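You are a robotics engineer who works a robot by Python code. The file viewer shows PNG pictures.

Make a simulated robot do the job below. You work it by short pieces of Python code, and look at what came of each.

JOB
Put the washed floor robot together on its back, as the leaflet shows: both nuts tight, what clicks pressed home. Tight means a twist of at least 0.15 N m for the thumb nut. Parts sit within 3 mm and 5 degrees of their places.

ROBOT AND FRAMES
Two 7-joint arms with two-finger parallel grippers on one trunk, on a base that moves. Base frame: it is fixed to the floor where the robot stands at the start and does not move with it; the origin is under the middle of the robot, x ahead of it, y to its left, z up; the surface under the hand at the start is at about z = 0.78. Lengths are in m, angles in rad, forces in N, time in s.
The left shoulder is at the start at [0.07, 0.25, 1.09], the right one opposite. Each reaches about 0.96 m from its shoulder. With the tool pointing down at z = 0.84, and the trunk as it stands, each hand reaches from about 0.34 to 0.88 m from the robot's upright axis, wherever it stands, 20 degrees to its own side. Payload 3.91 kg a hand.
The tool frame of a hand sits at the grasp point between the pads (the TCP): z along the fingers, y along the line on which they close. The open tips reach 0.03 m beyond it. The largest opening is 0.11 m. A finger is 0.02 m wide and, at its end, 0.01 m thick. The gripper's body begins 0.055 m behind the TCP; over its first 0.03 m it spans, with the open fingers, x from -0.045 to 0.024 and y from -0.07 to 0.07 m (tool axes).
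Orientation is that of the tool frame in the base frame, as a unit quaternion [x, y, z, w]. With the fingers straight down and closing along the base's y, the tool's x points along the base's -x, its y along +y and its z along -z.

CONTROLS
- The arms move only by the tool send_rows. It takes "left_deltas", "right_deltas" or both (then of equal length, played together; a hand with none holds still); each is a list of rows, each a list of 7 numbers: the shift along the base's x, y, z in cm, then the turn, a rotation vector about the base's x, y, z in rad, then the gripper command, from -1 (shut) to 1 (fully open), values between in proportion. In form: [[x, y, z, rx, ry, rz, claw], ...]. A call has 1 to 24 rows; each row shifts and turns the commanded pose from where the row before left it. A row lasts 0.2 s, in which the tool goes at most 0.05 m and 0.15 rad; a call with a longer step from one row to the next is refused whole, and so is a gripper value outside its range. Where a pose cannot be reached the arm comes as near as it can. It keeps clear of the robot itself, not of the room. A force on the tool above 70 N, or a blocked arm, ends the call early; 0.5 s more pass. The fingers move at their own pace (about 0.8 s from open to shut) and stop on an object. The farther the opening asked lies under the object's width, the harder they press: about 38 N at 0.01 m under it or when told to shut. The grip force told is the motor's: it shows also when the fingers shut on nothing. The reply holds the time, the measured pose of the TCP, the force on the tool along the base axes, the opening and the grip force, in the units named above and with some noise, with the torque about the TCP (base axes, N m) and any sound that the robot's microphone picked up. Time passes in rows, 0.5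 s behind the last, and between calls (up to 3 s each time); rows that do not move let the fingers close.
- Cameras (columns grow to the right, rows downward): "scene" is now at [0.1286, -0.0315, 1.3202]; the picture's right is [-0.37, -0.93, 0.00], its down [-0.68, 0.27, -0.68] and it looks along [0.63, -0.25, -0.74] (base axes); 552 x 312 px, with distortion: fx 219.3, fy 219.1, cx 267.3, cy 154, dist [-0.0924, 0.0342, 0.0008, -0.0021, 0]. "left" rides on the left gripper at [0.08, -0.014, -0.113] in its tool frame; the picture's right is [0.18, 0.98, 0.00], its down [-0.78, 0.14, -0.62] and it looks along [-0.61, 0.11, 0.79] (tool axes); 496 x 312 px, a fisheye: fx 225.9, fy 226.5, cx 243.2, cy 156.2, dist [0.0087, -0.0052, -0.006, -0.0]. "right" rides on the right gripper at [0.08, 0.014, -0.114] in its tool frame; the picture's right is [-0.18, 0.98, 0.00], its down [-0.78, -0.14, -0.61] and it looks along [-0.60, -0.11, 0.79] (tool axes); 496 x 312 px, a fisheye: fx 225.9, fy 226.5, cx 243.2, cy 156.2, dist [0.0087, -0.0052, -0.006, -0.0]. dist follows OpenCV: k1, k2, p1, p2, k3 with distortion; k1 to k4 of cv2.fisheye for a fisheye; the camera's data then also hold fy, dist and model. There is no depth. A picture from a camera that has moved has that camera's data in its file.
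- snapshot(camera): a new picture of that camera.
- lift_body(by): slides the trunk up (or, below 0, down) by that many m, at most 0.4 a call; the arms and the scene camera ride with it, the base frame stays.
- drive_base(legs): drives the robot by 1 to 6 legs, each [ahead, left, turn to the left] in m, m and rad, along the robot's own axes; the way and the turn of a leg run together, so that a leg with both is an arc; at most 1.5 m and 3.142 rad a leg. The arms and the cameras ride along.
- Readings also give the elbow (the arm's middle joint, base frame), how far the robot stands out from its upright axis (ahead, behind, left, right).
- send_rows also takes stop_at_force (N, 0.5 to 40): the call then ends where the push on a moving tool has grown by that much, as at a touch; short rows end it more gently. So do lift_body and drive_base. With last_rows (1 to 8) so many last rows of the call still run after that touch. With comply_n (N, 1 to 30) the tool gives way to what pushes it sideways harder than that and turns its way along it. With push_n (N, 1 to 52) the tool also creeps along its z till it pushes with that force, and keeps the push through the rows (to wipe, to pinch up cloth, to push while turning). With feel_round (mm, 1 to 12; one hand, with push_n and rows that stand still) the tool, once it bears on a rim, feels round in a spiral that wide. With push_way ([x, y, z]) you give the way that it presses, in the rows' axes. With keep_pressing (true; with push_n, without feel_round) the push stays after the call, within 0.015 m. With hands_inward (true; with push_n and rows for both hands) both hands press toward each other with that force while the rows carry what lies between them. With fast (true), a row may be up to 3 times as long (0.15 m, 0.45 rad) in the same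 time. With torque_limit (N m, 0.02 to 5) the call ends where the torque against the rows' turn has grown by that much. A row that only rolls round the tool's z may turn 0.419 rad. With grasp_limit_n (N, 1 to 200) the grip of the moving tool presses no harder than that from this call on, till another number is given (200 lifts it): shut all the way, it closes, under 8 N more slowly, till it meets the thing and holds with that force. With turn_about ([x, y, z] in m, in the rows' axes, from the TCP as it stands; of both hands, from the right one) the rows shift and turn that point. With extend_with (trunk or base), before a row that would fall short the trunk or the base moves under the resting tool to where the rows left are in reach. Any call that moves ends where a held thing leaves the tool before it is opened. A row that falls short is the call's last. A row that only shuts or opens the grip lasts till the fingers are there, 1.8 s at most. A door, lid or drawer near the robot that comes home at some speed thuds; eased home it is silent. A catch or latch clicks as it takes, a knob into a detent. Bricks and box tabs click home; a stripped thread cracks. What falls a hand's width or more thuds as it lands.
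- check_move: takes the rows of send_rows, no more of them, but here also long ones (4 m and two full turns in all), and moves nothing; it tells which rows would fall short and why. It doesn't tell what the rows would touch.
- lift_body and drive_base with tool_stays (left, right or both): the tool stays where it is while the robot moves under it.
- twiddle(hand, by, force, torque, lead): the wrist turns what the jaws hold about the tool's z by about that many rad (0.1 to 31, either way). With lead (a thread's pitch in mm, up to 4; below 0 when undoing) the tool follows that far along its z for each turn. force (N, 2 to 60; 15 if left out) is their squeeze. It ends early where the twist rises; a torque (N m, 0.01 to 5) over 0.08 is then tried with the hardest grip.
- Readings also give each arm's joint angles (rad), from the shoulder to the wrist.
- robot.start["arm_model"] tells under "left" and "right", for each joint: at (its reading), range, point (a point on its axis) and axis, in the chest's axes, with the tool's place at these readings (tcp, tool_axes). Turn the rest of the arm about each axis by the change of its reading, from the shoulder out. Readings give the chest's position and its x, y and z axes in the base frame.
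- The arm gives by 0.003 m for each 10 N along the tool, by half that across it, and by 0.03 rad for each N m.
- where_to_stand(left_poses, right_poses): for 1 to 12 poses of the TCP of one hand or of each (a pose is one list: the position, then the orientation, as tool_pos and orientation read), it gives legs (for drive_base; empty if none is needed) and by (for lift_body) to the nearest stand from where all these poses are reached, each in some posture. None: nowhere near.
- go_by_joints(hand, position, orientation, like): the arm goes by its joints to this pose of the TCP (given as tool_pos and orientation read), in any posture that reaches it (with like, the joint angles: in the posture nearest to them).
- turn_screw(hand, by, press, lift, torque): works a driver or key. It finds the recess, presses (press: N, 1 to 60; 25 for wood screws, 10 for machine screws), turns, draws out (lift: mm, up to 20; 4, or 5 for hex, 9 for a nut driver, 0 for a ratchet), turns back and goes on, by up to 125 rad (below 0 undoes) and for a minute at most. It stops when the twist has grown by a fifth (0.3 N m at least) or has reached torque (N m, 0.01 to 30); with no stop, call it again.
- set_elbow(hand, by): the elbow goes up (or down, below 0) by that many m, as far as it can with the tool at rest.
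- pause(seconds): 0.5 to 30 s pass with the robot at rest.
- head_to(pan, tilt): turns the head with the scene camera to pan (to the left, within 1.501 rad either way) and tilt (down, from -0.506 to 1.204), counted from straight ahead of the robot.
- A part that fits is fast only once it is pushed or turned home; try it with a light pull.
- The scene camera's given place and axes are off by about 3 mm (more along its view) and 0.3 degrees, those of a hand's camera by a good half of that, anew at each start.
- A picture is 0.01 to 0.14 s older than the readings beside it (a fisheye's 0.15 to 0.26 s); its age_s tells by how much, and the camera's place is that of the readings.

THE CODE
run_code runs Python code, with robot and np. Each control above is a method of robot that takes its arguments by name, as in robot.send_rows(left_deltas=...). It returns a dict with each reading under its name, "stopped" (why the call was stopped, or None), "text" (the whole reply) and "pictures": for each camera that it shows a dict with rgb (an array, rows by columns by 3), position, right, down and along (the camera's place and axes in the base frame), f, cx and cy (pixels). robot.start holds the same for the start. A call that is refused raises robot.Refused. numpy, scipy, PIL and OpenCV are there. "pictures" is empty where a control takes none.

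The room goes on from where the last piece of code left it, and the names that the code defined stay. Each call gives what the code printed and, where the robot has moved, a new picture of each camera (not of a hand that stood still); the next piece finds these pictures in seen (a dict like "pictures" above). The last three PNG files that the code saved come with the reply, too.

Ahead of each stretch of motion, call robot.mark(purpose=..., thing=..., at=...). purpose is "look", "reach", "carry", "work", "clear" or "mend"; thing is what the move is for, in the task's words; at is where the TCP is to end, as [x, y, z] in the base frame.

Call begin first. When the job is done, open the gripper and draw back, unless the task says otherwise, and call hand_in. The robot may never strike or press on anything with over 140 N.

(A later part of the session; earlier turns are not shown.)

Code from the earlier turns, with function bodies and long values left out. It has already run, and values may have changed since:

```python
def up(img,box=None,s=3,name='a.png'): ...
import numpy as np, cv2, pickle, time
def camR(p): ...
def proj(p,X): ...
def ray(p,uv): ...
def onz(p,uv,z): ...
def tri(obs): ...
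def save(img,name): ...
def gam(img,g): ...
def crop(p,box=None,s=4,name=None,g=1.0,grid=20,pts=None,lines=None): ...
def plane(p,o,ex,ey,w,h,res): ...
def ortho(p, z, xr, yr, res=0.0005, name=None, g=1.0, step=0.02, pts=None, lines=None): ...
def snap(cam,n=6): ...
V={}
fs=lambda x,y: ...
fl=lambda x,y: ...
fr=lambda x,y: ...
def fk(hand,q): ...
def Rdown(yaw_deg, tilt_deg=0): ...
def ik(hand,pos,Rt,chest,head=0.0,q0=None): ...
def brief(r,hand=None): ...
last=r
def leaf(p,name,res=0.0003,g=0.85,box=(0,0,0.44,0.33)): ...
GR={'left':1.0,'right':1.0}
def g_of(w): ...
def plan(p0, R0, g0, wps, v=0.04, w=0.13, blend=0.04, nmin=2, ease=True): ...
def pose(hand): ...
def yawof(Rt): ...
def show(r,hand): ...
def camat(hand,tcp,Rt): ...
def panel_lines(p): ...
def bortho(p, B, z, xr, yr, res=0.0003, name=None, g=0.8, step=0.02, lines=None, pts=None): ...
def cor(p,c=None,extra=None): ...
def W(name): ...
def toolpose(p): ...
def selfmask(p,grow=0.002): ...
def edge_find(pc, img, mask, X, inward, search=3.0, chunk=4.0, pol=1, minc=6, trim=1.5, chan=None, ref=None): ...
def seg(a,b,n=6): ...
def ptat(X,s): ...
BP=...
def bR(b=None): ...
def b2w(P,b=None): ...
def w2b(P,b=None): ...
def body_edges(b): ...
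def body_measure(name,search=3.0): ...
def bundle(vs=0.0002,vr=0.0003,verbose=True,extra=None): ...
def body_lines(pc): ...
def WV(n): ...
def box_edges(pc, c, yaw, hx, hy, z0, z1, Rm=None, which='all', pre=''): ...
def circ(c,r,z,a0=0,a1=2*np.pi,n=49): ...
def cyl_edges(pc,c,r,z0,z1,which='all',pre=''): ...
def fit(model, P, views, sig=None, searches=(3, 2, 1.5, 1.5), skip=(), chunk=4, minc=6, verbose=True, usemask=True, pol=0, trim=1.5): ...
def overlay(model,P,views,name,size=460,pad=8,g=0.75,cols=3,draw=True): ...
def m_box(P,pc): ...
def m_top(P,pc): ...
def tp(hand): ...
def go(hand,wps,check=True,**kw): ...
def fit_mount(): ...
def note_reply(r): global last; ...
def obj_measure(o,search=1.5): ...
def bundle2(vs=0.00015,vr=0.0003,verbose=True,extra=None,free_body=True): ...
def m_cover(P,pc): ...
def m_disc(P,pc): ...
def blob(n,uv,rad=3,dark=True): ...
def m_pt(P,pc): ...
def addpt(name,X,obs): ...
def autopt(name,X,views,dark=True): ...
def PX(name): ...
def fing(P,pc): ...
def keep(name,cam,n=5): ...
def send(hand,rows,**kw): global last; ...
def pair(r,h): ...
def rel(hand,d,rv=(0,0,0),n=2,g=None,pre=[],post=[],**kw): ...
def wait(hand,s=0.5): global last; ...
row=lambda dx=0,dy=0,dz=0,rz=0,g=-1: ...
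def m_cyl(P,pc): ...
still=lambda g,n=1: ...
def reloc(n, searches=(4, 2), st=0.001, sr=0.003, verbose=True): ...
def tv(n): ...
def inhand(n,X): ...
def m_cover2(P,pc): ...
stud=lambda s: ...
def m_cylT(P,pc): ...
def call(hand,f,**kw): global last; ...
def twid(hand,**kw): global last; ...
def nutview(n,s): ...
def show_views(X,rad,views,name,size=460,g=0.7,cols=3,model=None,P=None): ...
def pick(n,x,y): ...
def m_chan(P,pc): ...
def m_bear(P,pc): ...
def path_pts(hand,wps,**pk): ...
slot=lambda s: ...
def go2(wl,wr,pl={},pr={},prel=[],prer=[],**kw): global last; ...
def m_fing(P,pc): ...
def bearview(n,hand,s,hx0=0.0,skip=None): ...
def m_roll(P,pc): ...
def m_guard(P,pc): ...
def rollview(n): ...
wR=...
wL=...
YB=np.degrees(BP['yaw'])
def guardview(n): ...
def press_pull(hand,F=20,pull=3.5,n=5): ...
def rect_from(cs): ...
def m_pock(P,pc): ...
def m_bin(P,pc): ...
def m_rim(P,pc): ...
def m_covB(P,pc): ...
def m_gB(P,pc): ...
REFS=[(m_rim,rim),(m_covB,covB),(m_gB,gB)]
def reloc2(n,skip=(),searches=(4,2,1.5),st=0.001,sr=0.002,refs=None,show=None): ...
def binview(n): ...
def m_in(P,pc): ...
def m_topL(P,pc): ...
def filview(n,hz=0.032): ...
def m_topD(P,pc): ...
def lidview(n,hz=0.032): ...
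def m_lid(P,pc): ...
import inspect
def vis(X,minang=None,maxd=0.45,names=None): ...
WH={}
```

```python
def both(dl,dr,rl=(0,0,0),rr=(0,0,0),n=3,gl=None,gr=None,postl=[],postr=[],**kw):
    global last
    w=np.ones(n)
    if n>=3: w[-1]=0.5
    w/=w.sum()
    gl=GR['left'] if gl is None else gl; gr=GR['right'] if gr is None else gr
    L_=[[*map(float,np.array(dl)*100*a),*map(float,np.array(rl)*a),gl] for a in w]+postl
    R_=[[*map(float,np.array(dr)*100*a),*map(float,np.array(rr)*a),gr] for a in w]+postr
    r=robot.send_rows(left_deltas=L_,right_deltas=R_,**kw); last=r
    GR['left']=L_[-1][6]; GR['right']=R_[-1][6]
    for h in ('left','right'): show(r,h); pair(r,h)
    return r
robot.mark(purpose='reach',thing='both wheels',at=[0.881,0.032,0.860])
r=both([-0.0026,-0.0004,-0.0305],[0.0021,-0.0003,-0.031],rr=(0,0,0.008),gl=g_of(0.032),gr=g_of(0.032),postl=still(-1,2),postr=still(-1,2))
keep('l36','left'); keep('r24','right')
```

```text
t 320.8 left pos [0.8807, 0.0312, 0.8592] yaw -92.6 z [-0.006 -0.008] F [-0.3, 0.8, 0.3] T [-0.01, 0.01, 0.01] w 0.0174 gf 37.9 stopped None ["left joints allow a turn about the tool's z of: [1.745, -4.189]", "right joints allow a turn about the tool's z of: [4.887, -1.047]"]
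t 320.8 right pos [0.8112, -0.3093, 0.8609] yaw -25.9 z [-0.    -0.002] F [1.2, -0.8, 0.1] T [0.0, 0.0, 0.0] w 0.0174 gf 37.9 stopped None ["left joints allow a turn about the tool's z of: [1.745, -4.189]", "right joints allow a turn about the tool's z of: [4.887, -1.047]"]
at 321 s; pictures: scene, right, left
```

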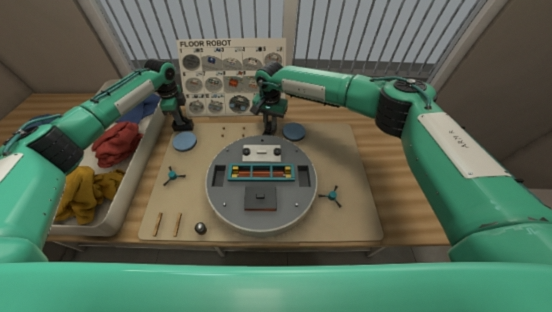

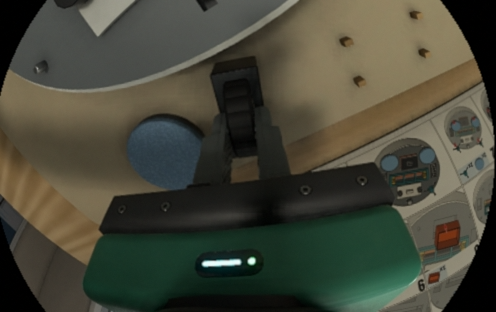

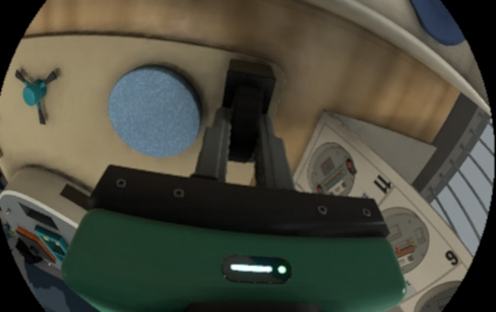

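```python
wait('left'); keep('l36','left'); keep('r24','right')
INH={}
for n,h in [('l36','left'),('r24','right')]:
    P=fit(m_box,dict(WH[h],hx=0.0374,hy=0.0166),[n],sig=dict(x=0.002,y=0.002,yaw=0.03,z1=0.0005,z0=0.0005))
    t,Rt=tv(n); INH[h]=(inhand(n,[P['x'],P['y'],P['z1']]),(np.degrees(P['yaw'])-yawof(Rt)+90)%180-90)
    print(h,t,yawof(Rt),np.round(Rt.apply([0,0,1]),4),'inhand',np.round(INH[h][0]*1e3,1),INH[h][1])
    overlay(m_box,P,[n],h+'.png',size=600)
print(b2w([0.0015,0.1298,0]),b2w([0.0015,-0.1298,0]),YB)
print({k:v for k,v in BP.items()})
```

```text
t 321.3 left pos [0.8807, 0.0313, 0.8593] yaw -92.6 z [-0.007 -0.007] F [0.2, 0.3, 0.1] T [-0.01, 0.0, -0.02] w 0.0174 gf 38.0 stopped None []
{'x': '880.3±0.1', 'y': '30.8±0.1', 'yaw': '87.50±0.29', 'z1': '824.7±0.3', 'z0': '792.7±0.4'}
left [0.8804 0.0322 0.8592] -92.62044053794563 [-0.0074 -0.0081 -0.9999] inhand [-1.1  0.2 34.5] 0.12136612854146733
{'x': '811.0±0.1', 'y': '-306.0±0.1', 'yaw': '-25.59±0.27', 'z1': '826.3±0.3', 'z0': '791.8±0.4'}
right [ 0.8115 -0.3065  0.8602] -25.817781584672574 [-0.0033  0.001  -1.    ] inhand [ 0.6  0.3 34. ] 0.2259308479478932
[ 0.6045 -0.1291  0.8545] [ 0.5773 -0.3873  0.8547] -6.005505110084057
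{'x': 0.5893811232430551, 'y': -0.25801250927552677, 'z': 0.8545954261284322, 'yaw': -0.1048158374163113, 'tx': -0.0005640610463422621, 'ty': 0.00041598075640889384, 'rx0': -0.0110230216168153, 'rx1': 0.029872511682107812, 'rhy': 0.08922920983193619, 'bx0': -0.11174929524458961, 'bx1': -0.04308826172561215, 'bhy': 0.04434424155101391, 'wx0': -0.036899689680185865, 'wx1': 0.039914187943649385, 'wy0': 0.1124275535402975, 'wy1': 0.14724401046063199, 'ax0': 0.06644919757559235, 'ax1': 0.10458535902706469, 'ahy': 0.03525952458333604, 'nd': 0.01237416945223533, 'nhy': 0.013364378667481995, 'cx': 0.14341959649222022, 'ch': 0.004005986469916261}
at 321 s; pictures: scene, left.png, right.png
```

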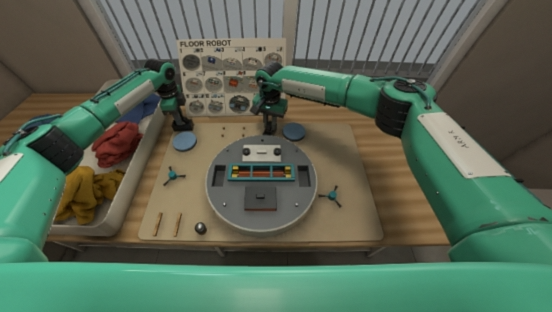

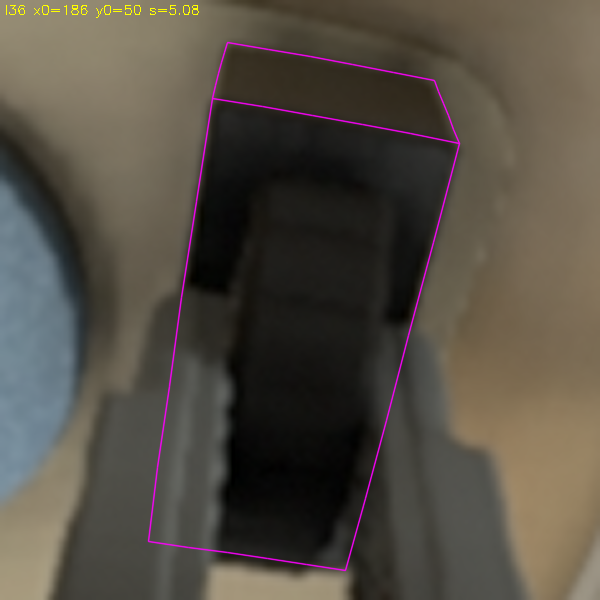

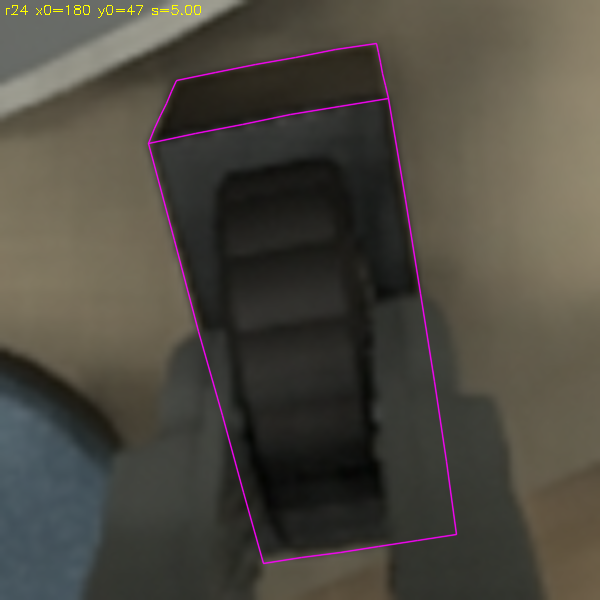

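```python
TG={}
for h,Y in [('left',0.1298),('right',-0.1298)]:
    Rt=Rdown(YB-INH[h][1]); top=b2w([0.0015,Y,0])+[0,0,0.005+0.033]
    TG[h]=(top-Rt.apply(INH[h][0]),Rt); print(h,TG[h][0])
pl,_=tp('left'); pr,_=tp('right')
wl=[(pl+[0,0,0.05],None,-1),(np.array([0.80,-0.015,0.955]),Rdown(-68),-1),(TG['left'][0]+[0.012,0.007,0.024],TG['left'][1],-1),(TG['left'][0],TG['left'][1],-1)]
wr=[(pr+[0,0,0.097],None,-1),(TG['right'][0]+[0.012,0.004,0.026],TG['right'][1],-1),(TG['right'][0],TG['right'][1],-1)]
print(np.round(path_pts('left',wl,blend=0.025),3)); print(np.round(path_pts('right',wr,blend=0.025,v=0.03),3))
```

```text
left [ 0.6033 -0.1292  0.927 ]
right [ 0.5778 -0.3876  0.9266]
[[ 0.88   0.032  0.876]
 [ 0.874  0.029  0.91 ]
 [ 0.856  0.018  0.923]
 [ 0.833  0.004  0.936]
 [ 0.809 -0.01   0.949]
 [ 0.787 -0.022  0.955]
 [ 0.766 -0.035  0.954]
 [ 0.745 -0.047  0.954]
 [ 0.724 -0.059  0.953]
 [ 0.703 -0.071  0.953]
 [ 0.682 -0.084  0.952]
 [ 0.661 -0.096  0.952]
 [ 0.639 -0.108  0.952]
 [ 0.624 -0.117  0.95 ]
 [ 0.608 -0.126  0.937]
 [ 0.603 -0.129  0.927]]
[[ 0.812 -0.307  0.873]
 [ 0.812 -0.307  0.899]
 [ 0.812 -0.307  0.927]
 [ 0.804 -0.309  0.953]
 [ 0.778 -0.318  0.957]
 [ 0.751 -0.327  0.956]
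 [ 0.725 -0.337  0.955]
 [ 0.699 -0.346  0.955]
 [ 0.672 -0.355  0.954]
 [ 0.646 -0.364  0.954]
 [ 0.619 -0.373  0.953]
 [ 0.594 -0.382  0.948]
 [ 0.581 -0.386  0.934]
 [ 0.578 -0.388  0.927]]
at 321 s; pictures: none, as the robot has not moved
```

```python
robot.mark(purpose='carry',thing='both wheels',at=[float(v) for v in TG['left'][0]])
go2(wl,wr,pl=dict(blend=0.025),pr=dict(blend=0.025,v=0.03))
wait('left'); keep('l37','left'); keep('r25','right'); keep('s17','scene')
```

```text
t 325.7 left pos [0.6051, -0.1306, 0.927] yaw -6.3 z [-0.006  0.008] F [-0.1, 0.4, -1.1] T [0.02, 0.06, 0.0] w 0.0174 gf 37.8 stopped None ["left joints allow a turn about the tool's z of: [4.363, -1.745]", "right joints allow a turn about the tool's z of: [4.712, -1.222]"]
   rows 16 err mm [ 1.7 -0.   2.3]
t 325.7 right pos [0.5785, -0.3879, 0.927] yaw -6.5 z [0.006 0.008] F [-0.6, 0.5, -1.7] T [-0.04, -0.02, 0.01] w 0.0174 gf 37.7 stopped None ["left joints allow a turn about the tool's z of: [4.363, -1.745]", "right joints allow a turn about the tool's z of: [4.712, -1.222]"]
   rows 16 err mm [ 0.6 -0.3  1.7]
t 326.2 left pos [0.605, -0.1307, 0.927] yaw -6.3 z [-0.006  0.008] F [-0.8, -0.2, -0.7] T [0.01, 0.02, -0.02] w 0.0174 gf 38.2 stopped None []
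at 326 s; pictures: scene, right, left
```

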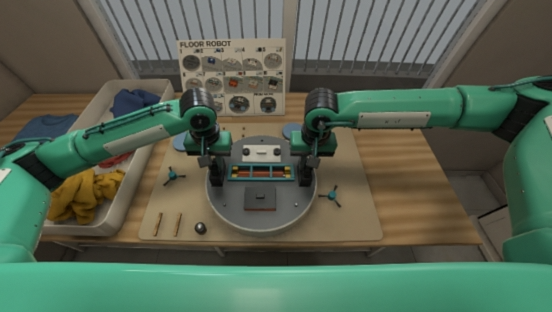

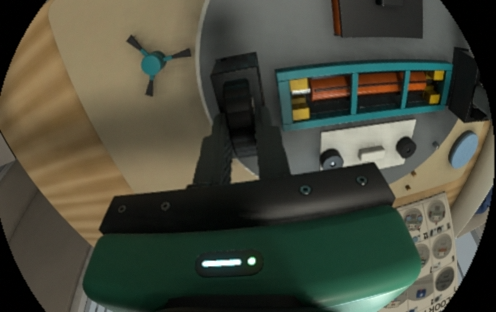

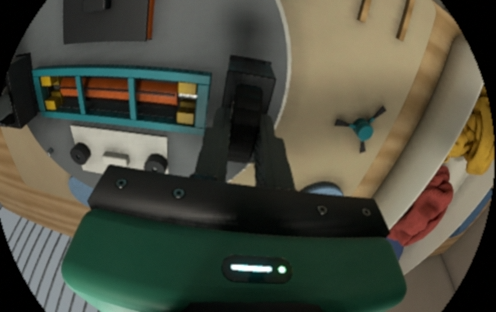

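```python
E=body_edges(BP); print(list(E.keys()) if isinstance(E,dict) else E)
print([ (md.__name__,) for md,P in REFS])
for n,h in [('l37','left'),('r25','right')]:
    reloc2(n,skip=['bay','roll','bin','whL','whR'])
    t,Rt=tv(n)
    c=t+Rt.apply(INH[h][0]); bt=t+Rt.apply(INH[h][0]+[0,0,0.033])
    print(h,'top',np.round(w2b(c)*1e3,1),'bottom',np.round(w2b(bt)*1e3,1),'yaw',yawof(Rt)+INH[h][1]-YB,np.round(Rt.apply([0,0,1]),4))
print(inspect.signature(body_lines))
```

```text
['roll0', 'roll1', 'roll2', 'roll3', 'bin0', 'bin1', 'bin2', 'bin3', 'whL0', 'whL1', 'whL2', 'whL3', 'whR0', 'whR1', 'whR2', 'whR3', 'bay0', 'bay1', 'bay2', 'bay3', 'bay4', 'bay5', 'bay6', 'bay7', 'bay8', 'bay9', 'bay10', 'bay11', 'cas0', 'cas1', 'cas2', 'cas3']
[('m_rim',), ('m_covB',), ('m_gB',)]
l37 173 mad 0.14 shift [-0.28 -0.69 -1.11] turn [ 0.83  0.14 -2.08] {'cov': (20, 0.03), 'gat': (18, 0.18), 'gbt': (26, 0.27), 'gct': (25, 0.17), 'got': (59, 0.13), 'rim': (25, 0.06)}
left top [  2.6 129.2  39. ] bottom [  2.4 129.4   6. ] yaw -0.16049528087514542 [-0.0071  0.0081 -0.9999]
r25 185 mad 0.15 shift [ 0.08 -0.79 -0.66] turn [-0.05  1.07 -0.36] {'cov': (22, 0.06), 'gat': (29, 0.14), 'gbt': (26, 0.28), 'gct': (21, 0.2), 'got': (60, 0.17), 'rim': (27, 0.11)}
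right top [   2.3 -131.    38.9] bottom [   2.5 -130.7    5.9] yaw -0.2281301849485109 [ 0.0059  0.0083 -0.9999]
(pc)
at 326 s; pictures: none, as the robot has not moved
```

```python
def m_bay(P,pc):
    E=body_edges(BP); return {k:(v[0],v[1]) for k,v in E.items() if k.startswith(P['k'])}
ims=[]
for n,h,k in [('l37','left','whL'),('r25','right','whR')]:
    t,Rt=tv(n); c=t+Rt.apply(INH[h][0])
    P=dict(x=c[0],y=c[1],yaw=np.radians(yawof(Rt)+INH[h][1]),hx=0.0374,hy=0.0166,z0=c[2]-0.033,z1=c[2])
    P2=fit(m_box,dict(P),[n],sig=dict(x=0.001,y=0.001,yaw=0.01,z1=0.0002,z0=0.0005))
    print(np.round(w2b([P2['x'],P2['y'],P2['z1']])*1e3,1),np.degrees(P2['yaw'])-YB)
    pc=WV(n); E=body_edges(BP)
    Ls=[proj(pc,v[0]) for kk,v in E.items() if kk.startswith(k)]
    u=proj(pc,c)
    box=(int(u[0]-45),int(u[1]-65),int(u[0]+45),int(u[1]+15))
    a=crop(V[n],box,8,g=0.5,grid=0,lines=Ls); b=crop(V[n],box,8,g=0.5,grid=0)
    save(np.hstack([a,b]),h+'.png')
```

```text
{'x': '606.9±0.1', 'y': '-130.2±0.2', 'yaw': '-6.24±0.35', 'z1': '893.7±0.2', 'z0': '860.7±0.5'}
[  4.1 128.9  39.2] -0.2308534372159574
{'x': '578.2±0.1', 'y': '-387.9±0.2', 'yaw': '-6.42±0.35', 'z1': '893.7±0.2', 'z0': '860.3±0.5'}
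[   2.5 -130.4   39. ] -0.4143019085093673
at 326 s; pictures: left.png, right.png
```

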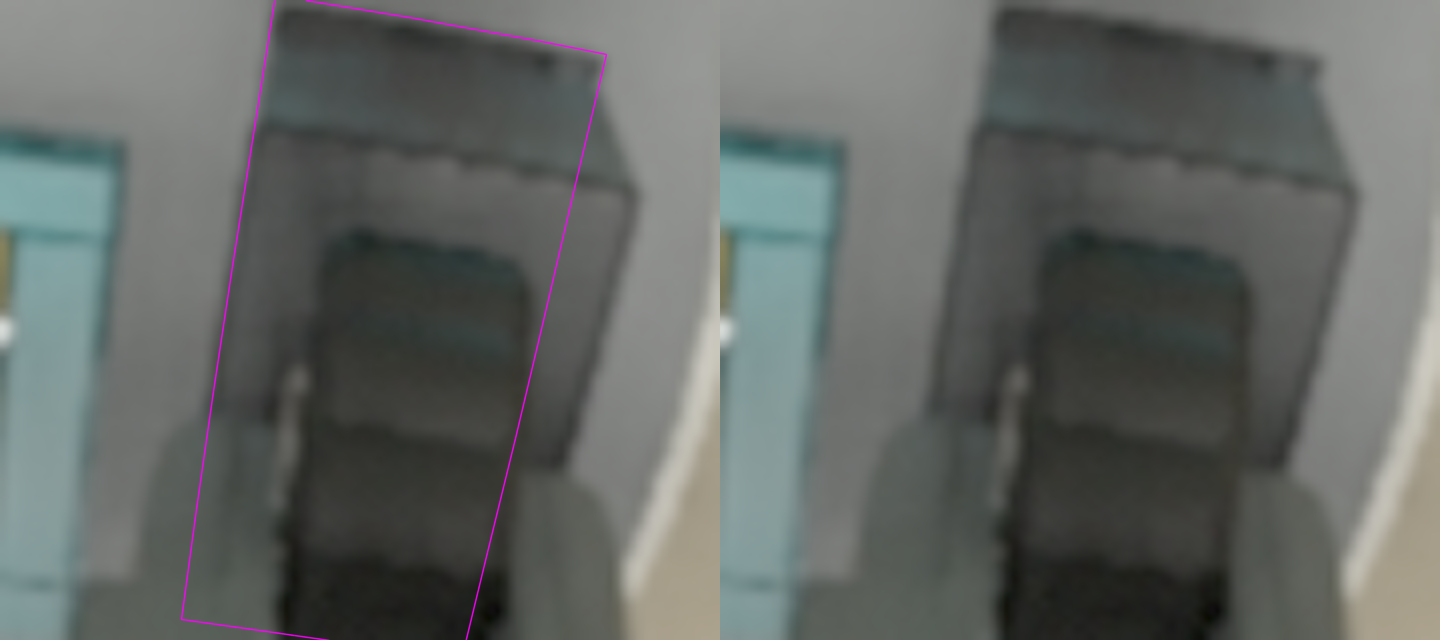

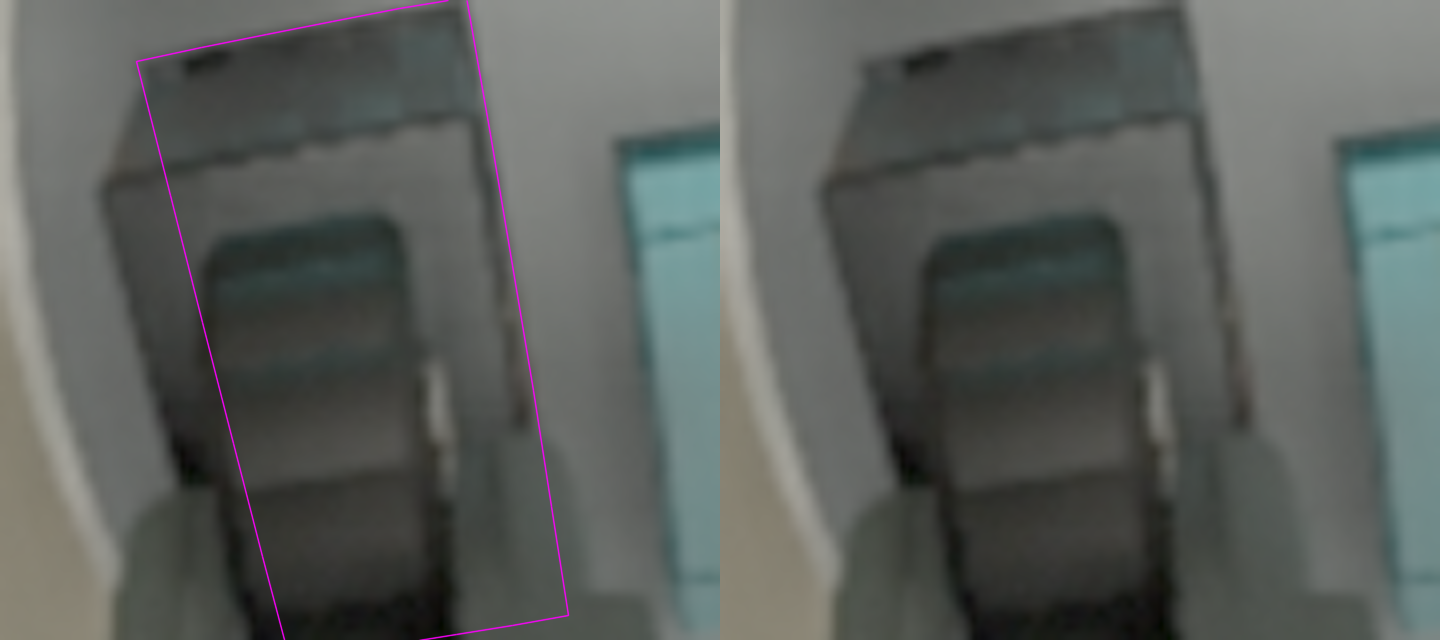

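```python
for n,h in [('l36','left'),('l37','left'),('r24','right'),('r25','right')]:
    t,Rt=tv(n); c=t+Rt.apply(INH[h][0])
    P=dict(x=c[0],y=c[1],yaw=np.radians(yawof(Rt)+INH[h][1]),hx=0.0374,hy=0.0166,z0=c[2]-0.033,z1=c[2])
    P2=fit(m_top,dict(P),[n],sig=dict(x=0.001,y=0.001,yaw=0.01),verbose=False)
    print(n,np.round(inhand(n,[P2['x'],P2['y'],P2['z1']])*1e3,2),np.round(w2b([P2['x'],P2['y'],P2['z1']])*1e3,1),np.degrees(P2['yaw'])-yawof(Rt))
a=crop(V['l36'],(205,45,295,125),8,g=0.5,grid=10); b=crop(V['l37'],(205,45,295,125),8,g=0.5,grid=10); save(np.hstack([a,b]),'a.png')
a=crop(V['r24'],(195,45,285,125),8,g=0.5,grid=10); b=crop(V['r25'],(195,45,285,125),8,g=0.5,grid=10); save(np.hstack([a,b]),'b.png')
```

```text
l36 [-1.09  0.24 34.51] [259.2 317.7 -29.6] 0.22676802563728415
l37 [-2.63 -0.12 34.49] [  4.1 128.8  39. ] 0.013807346179695479
r24 [ 0.52  0.26 33.95] [225.5 -24.5 -28.2] 0.1332697174161055
r25 [ 0.34  0.69 33.96] [   2.6 -130.6   38.9] 0.3534559640557431
at 326 s; pictures: a.png, b.png
```

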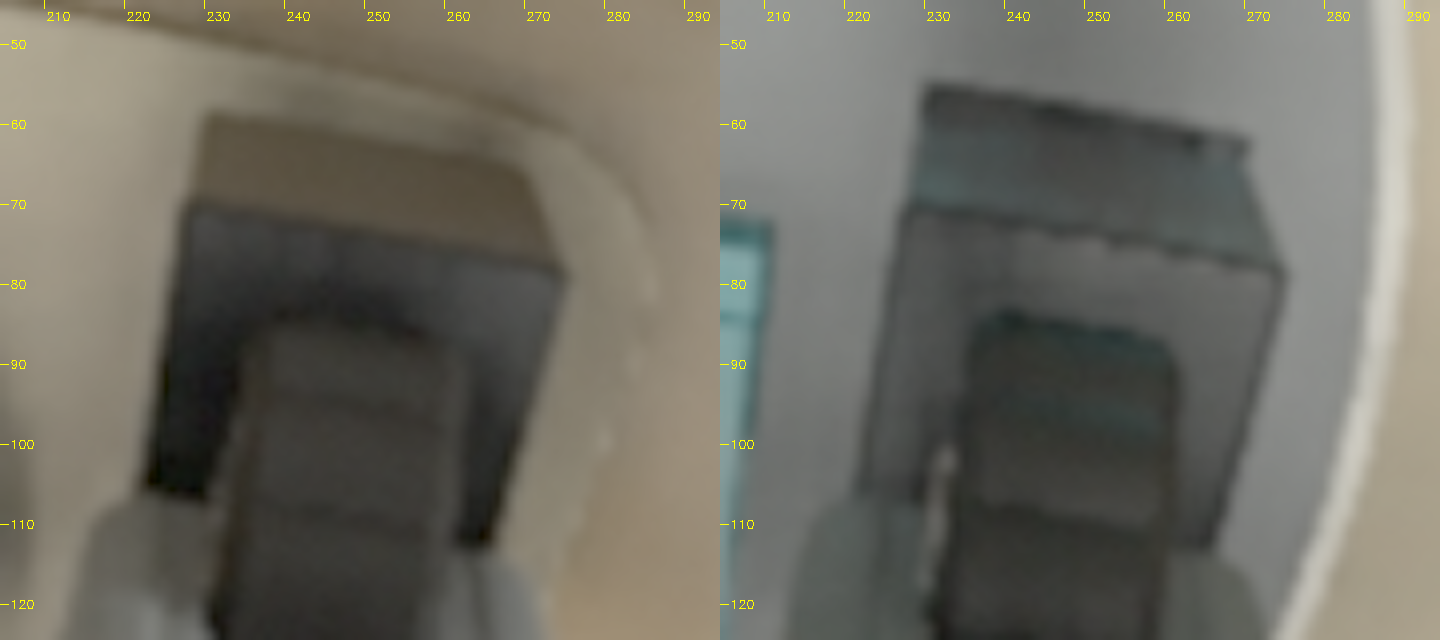

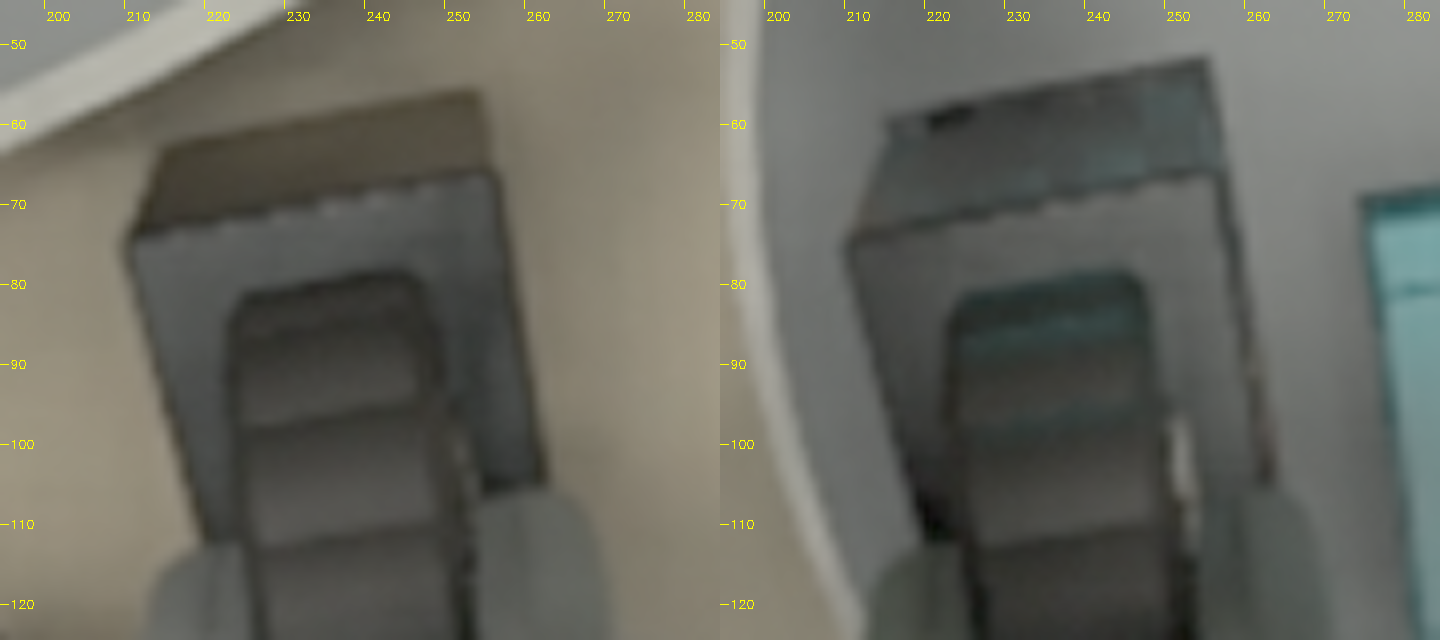

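```python
robot.mark(purpose='carry',thing='both wheels',at=[0.603,-0.129,0.888])
Lr=[[-0.198,0.126,-0.2,-0.008,-0.012,0.003,-1],[0,0,-0.3,0,0,0,-1]]+[[0,0,-0.5,0,0,0,-1]]*6+[[0,0,-0.35,0,0,0,-1]]*2
Rr=[[-0.068,0.123,-0.2,-0.008,0.008,0.003,-1],[0,0,-0.3,0,0,0,-1]]+[[0,0,-0.5,0,0,0,-1]]*6+[[0,0,-0.35,0,0,0,-1]]*2
r=robot.send_rows(left_deltas=Lr,right_deltas=Rr,stop_at_force=5); last=r
for h in ('left','right'): show(r,h); pair(r,h)
print(r['text'])
```

```text
t 328.9 left pos [0.6017, -0.1292, 0.8884] yaw -5.7 z [ 0.012 -0.001] F [-0.2, 0.7, -2.0] T [0.08, -0.04, -0.03] w 0.0174 gf 38.2 stopped stopped in row 10 (right hand): the force on the tool changed by as much as was asked; the commanded pose now lies on the row's line, as far along as the tool got ["left joints allow a turn about the tool's z of: [4.363, -1.92]", "right joints allow a turn about the tool's z of: [4.887, -1.222]", 'heard: snap', "stopped in row 10 (right hand): the force on the tool changed by as much as was asked; the commanded pose now lies on the row's line, as far along as the tool got"]
t 328.9 right pos [0.5772, -0.3884, 0.8903] yaw -6.0 z [-0.004 -0.004] F [0.5, -1.2, -2.6] T [-0.1, -0.07, -0.02] w 0.0174 gf 38.2 stopped stopped in row 10 (right hand): the force on the tool changed by as much as was asked; the commanded pose now lies on the row's line, as far along as the tool got ["left joints allow a turn about the tool's z of: [4.363, -1.92]", "right joints allow a turn about the tool's z of: [4.887, -1.222]", 'heard: snap', "stopped in row 10 (right hand): the force on the tool changed by as much as was asked; the commanded pose now lies on the row's line, as far along as the tool got"]
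t: 328.9
left_tool_pos: [0.6017, -0.1292, 0.8884]
left_orientation: [0.05, 0.999, 0.0, 0.006]
left_wrist_force: [-0.2, 0.7, -2.0]
left_torque: [0.08, -0.04, -0.03]
left_gripper_width: 0.0174
left_finger_force: 38.2
left_joint angles: [1.025, 0.7, -1.286, 2.047, 1.154, -1.677, 1.265]
left_elbow: [0.5023, 0.2272, 1.0489]
right_tool_pos: [0.5772, -0.3884, 0.8903]
right_orientation: [0.052, 0.999, -0.002, -0.002]
right_wrist_force: [0.5, -1.2, -2.6]
right_torque: [-0.1, -0.07, -0.02]
right_gripper_width: 0.0174
right_finger_force: 38.2
right_joint angles: [1.463, 0.616, -1.798, 2.005, -1.78, 1.351, -1.714]
right_elbow: [0.4688, -0.7327, 1.1662]
left joints allow a turn about the tool's z of: [4.363, -1.92]
right joints allow a turn about the tool's z of: [4.887, -1.222]
trunk travel left (down, up): [-0.644, 0.296]
robot x, y, heading: [0.1095, -0.2279, -0.104]
stands out: [0.527, 0.29, 0.57, 0.54]
chest position: [0.1144, -0.2277, 1.2078]
chest axes: [[0.9947, -0.1023, -0.0042], [0.1023, 0.9948, 0.0], [0.0042, -0.0004, 1.0]]
head pan, tilt: [0.0, 0.92]
heard: snap
stopped in row 10 (right hand): the force on the tool changed by as much as was asked; the commanded pose now lies on the row's line, as far along as the tool got
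at 329 s; pictures: scene, right, left
```

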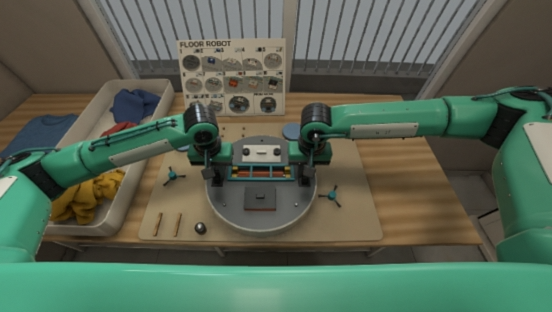

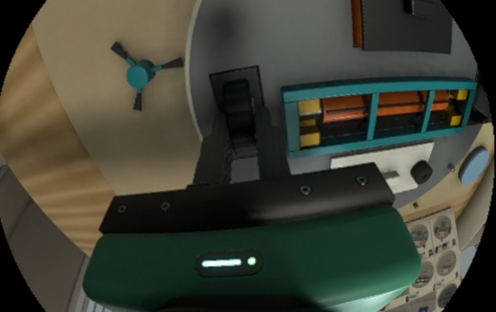

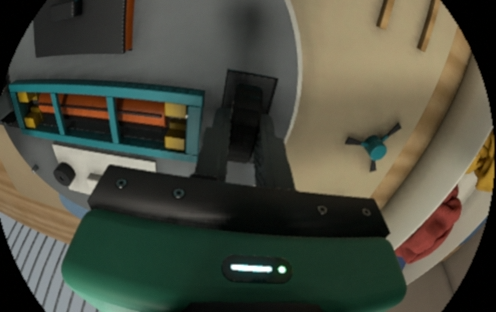

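```python
def heard(r): return [l for l in r['text'].split('\n') if l.startswith('heard')]
def mforce(r,h): 
    return r.get(h+'_mean force')
robot.mark(purpose='work',thing='right wheel',at=[0.577,-0.388,0.888])
r=send('right',still(-1,4),push_n=20); print(heard(r),r['right_wrist_force'])
F=r['right_wrist_force'][2]
r=send('right',[row(0,0,0.00043*F+0.002)]+still(-1,3)); print(heard(r),mforce(r,'right'))
```

```text
t 329.9 right pos [0.5772, -0.3884, 0.8902] yaw -6.0 z [-0.004 -0.004] F [-0.1, -4.4, 17.7] T [-0.12, 0.09, 0.04] w 0.0174 gf 37.6 stopped None ["right joints allow a turn about the tool's z of: [5.061, -1.222]"]
[] [-0.1, -4.4, 17.7]
t 330.8 right pos [0.5772, -0.3884, 0.8903] yaw -6.0 z [-0.004 -0.004] F [-0.4, -1.7, -3.5] T [-0.1, -0.1, 0.01] w 0.0174 gf 37.9 stopped None ["right joints allow a turn about the tool's z of: [4.887, -1.222]"]
[] [-1.14, -1.46, -2.61]
at 331 s; pictures: scene
```

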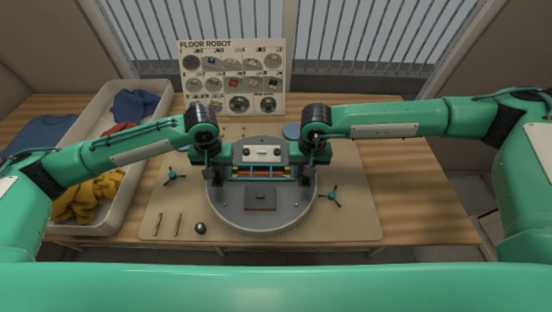

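```python
r=send('right',[row(0,0,0.0018)]+still(-1,3)); print(heard(r),mforce(r,'right'))
```

```text
t 331.7 right pos [0.5772, -0.3884, 0.8903] yaw -6.0 z [-0.004 -0.004] F [1.8, -0.1, -9.2] T [-0.09, -0.11, 0.03] w 0.0174 gf 38.0 stopped None ["right joints allow a turn about the tool's z of: [4.887, -1.222]"]
[] [2.36, -0.77, -9.72]
at 332 s; pictures: scene
```

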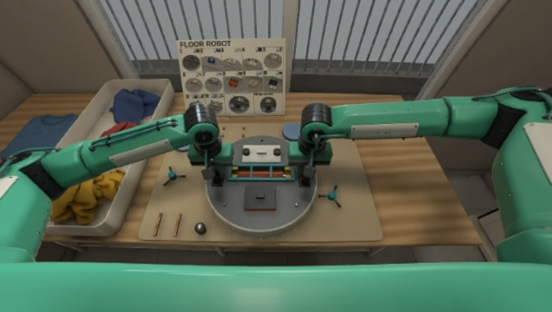

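```python
robot.mark(purpose='clear',thing='right wheel',at=[0.577,-0.388,0.890])
r=send('right',[row(0,0,-0.0028),row(0,0,0,g=g_of(0.028))])
robot.mark(purpose='work',thing='left wheel',at=[0.602,-0.129,0.888])
r=send('left',still(-1,4),push_n=20); print(heard(r),r['left_wrist_force'])
F=r['left_wrist_force'][2]
r=send('left',[row(0,0,0.00043*F+0.003)]+still(-1,3)); print(heard(r),mforce(r,'left'))
```

```text
t 332.6 right pos [0.5779, -0.3875, 0.8898] yaw -6.0 z [-0.004 -0.004] F [-0.4, 0.2, 0.2] T [0.02, 0.0, 0.03] w 0.028 gf 0.1 stopped None ["right joints allow a turn about the tool's z of: [4.887, -1.222]"]
t 333.5 left pos [0.6032, -0.1286, 0.8866] yaw -5.8 z [ 0.012 -0.001] F [1.7, 4.4, 18.8] T [0.14, 0.11, -0.01] w 0.0174 gf 37.7 stopped None ["left joints allow a turn about the tool's z of: [4.363, -1.92]", 'heard: snap']
['heard: snap'] [1.7, 4.4, 18.8]
t 334.4 left pos [0.6033, -0.1285, 0.8866] yaw -5.8 z [ 0.01  -0.001] F [3.7, 2.5, -6.1] T [-0.04, -0.01, -0.07] w 0.0174 gf 38.0 stopped None ["left joints allow a turn about the tool's z of: [4.363, -1.92]"]
[] [2.33, 2.63, -5.18]
at 334 s; pictures: scene, right
```

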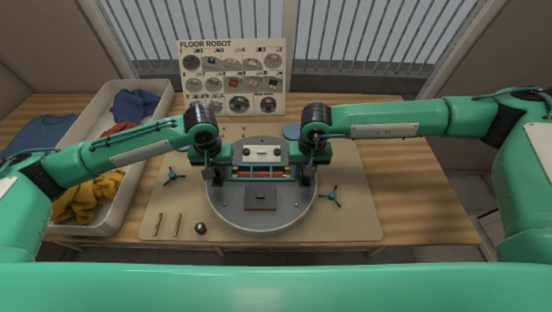

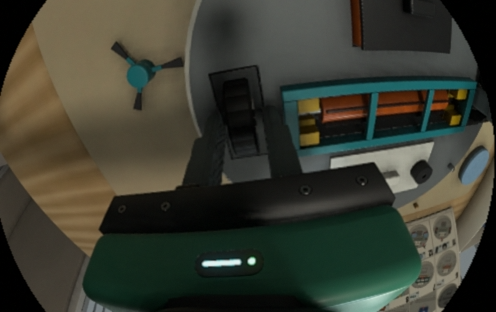

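```python
cas0=[0.465,-0.072,0.815]
print(vis(cas0,maxd=0.7))
print(vis([0.652,0.036,0.805]))
print(vis([0.527,-0.478,0.805]))
```

```text
[('s0', 0.606, False, 33), ('r0', 0.546, False, 36), ('s1', 0.676, False, 24), ('l4', 0.291, True, 48), ('s2', 0.675, False, 24), ('l5', 0.26, True, 56), ('s3', 0.677, False, 24), ('l9', 0.238, True, 49), ('s4', 0.677, False, 24), ('l10', 0.225, True, 53), ('s5', 0.677, False, 24), ('l13', 0.237, False, 51), ('s6', 0.679, False, 24), ('l14', 0.222, True, 56), ('l18', 0.441, True, 64), ('l20', 0.399, True, 61), ('s7', 0.678, False, 24), ('l21', 0.322, False, 62), ('s8', 0.676, False, 24), ('s9', 0.677, False, 24), ('s10', 0.677, False, 24), ('s11', 0.674, False, 24), ('s12', 0.673, False, 24), ('s13', 0.674, False, 24), ('s14', 0.673, False, 24), ('s15', 0.673, False, 24), ('s16', 0.672, False, 24), ('s17', 0.675, False, 24)]
[('l0', 0.413, False, 12), ('l4', 0.234, False, 30), ('l5', 0.195, False, 37), ('l9', 0.248, False, 48), ('l10', 0.235, False, 52), ('l13', 0.161, False, 12), ('l14', 0.137, False, 14), ('l35', 0.307, False, 49), ('l36', 0.286, False, 54), ('l37', 0.32, False, 42)]
[('l6', 0.404, True, 53), ('l7', 0.391, True, 56), ('l8', 0.37, True, 60), ('l11', 0.388, True, 56), ('l12', 0.379, True, 58), ('l15', 0.352, True, 51), ('l16', 0.351, True, 51), ('l17', 0.346, True, 52), ('l18', 0.302, False, 48), ('l19', 0.342, True, 54), ('l20', 0.352, True, 55), ('l22', 0.428, True, 59), ('l23', 0.423, True, 61), ('l24', 0.425, True, 61), ('l26', 0.449, True, 59), ('l27', 0.433, True, 63), ('r2', 0.202, False, 14), ('r3', 0.328, True, 45), ('r4', 0.304, True, 50), ('r5', 0.212, False, 31), ('l31', 0.368, True, 55), ('l32', 0.364, True, 58), ('l33', 0.372, True, 55), ('l34', 0.365, True, 57), ('r6', 0.212, False, 31), ('r7', 0.177,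 False, 38), ('r8', 0.377, True, 56), ('r9', 0.37, True, 57), ('r10', 0.246, False, 38), ('r11', 0.383, True, 52), ('r12', 0.363, True, 57), ('r13', 0.371, True, 55), ('r14', 0.208, False, 32), ('r15', 0.382, True, 53), ('r16', 0.359, True, 59), ('r17', 0.297, True, 56), ('r18', 0.375, True, 54), ('r19', 0.372, True, 55), ('r20', 0.372, True, 55), ('r21', 0.373, True, 55), ('r22', 0.376, True, 54), ('l37', 0.416, True, 55), ('r25', 0.264, False, 25)]
at 334 s; pictures: none, as the robot has not moved
```

```python
show_views(cas0,0.04,['l13','l14','l21','r0','s0','s16'],'a.png',size=460,g=0.6)
show_views([0.652,0.036,0.805],0.05,['l4','l5','l9','l13','l14','l36'],'b.png',size=460,g=0.6)
show_views([0.527,-0.478,0.805],0.05,['r2','r5','r7','r10','r14','r25'],'c.png',size=460,g=0.6)
```

```text
at 334 s; pictures: a.png, b.png, c.png
```

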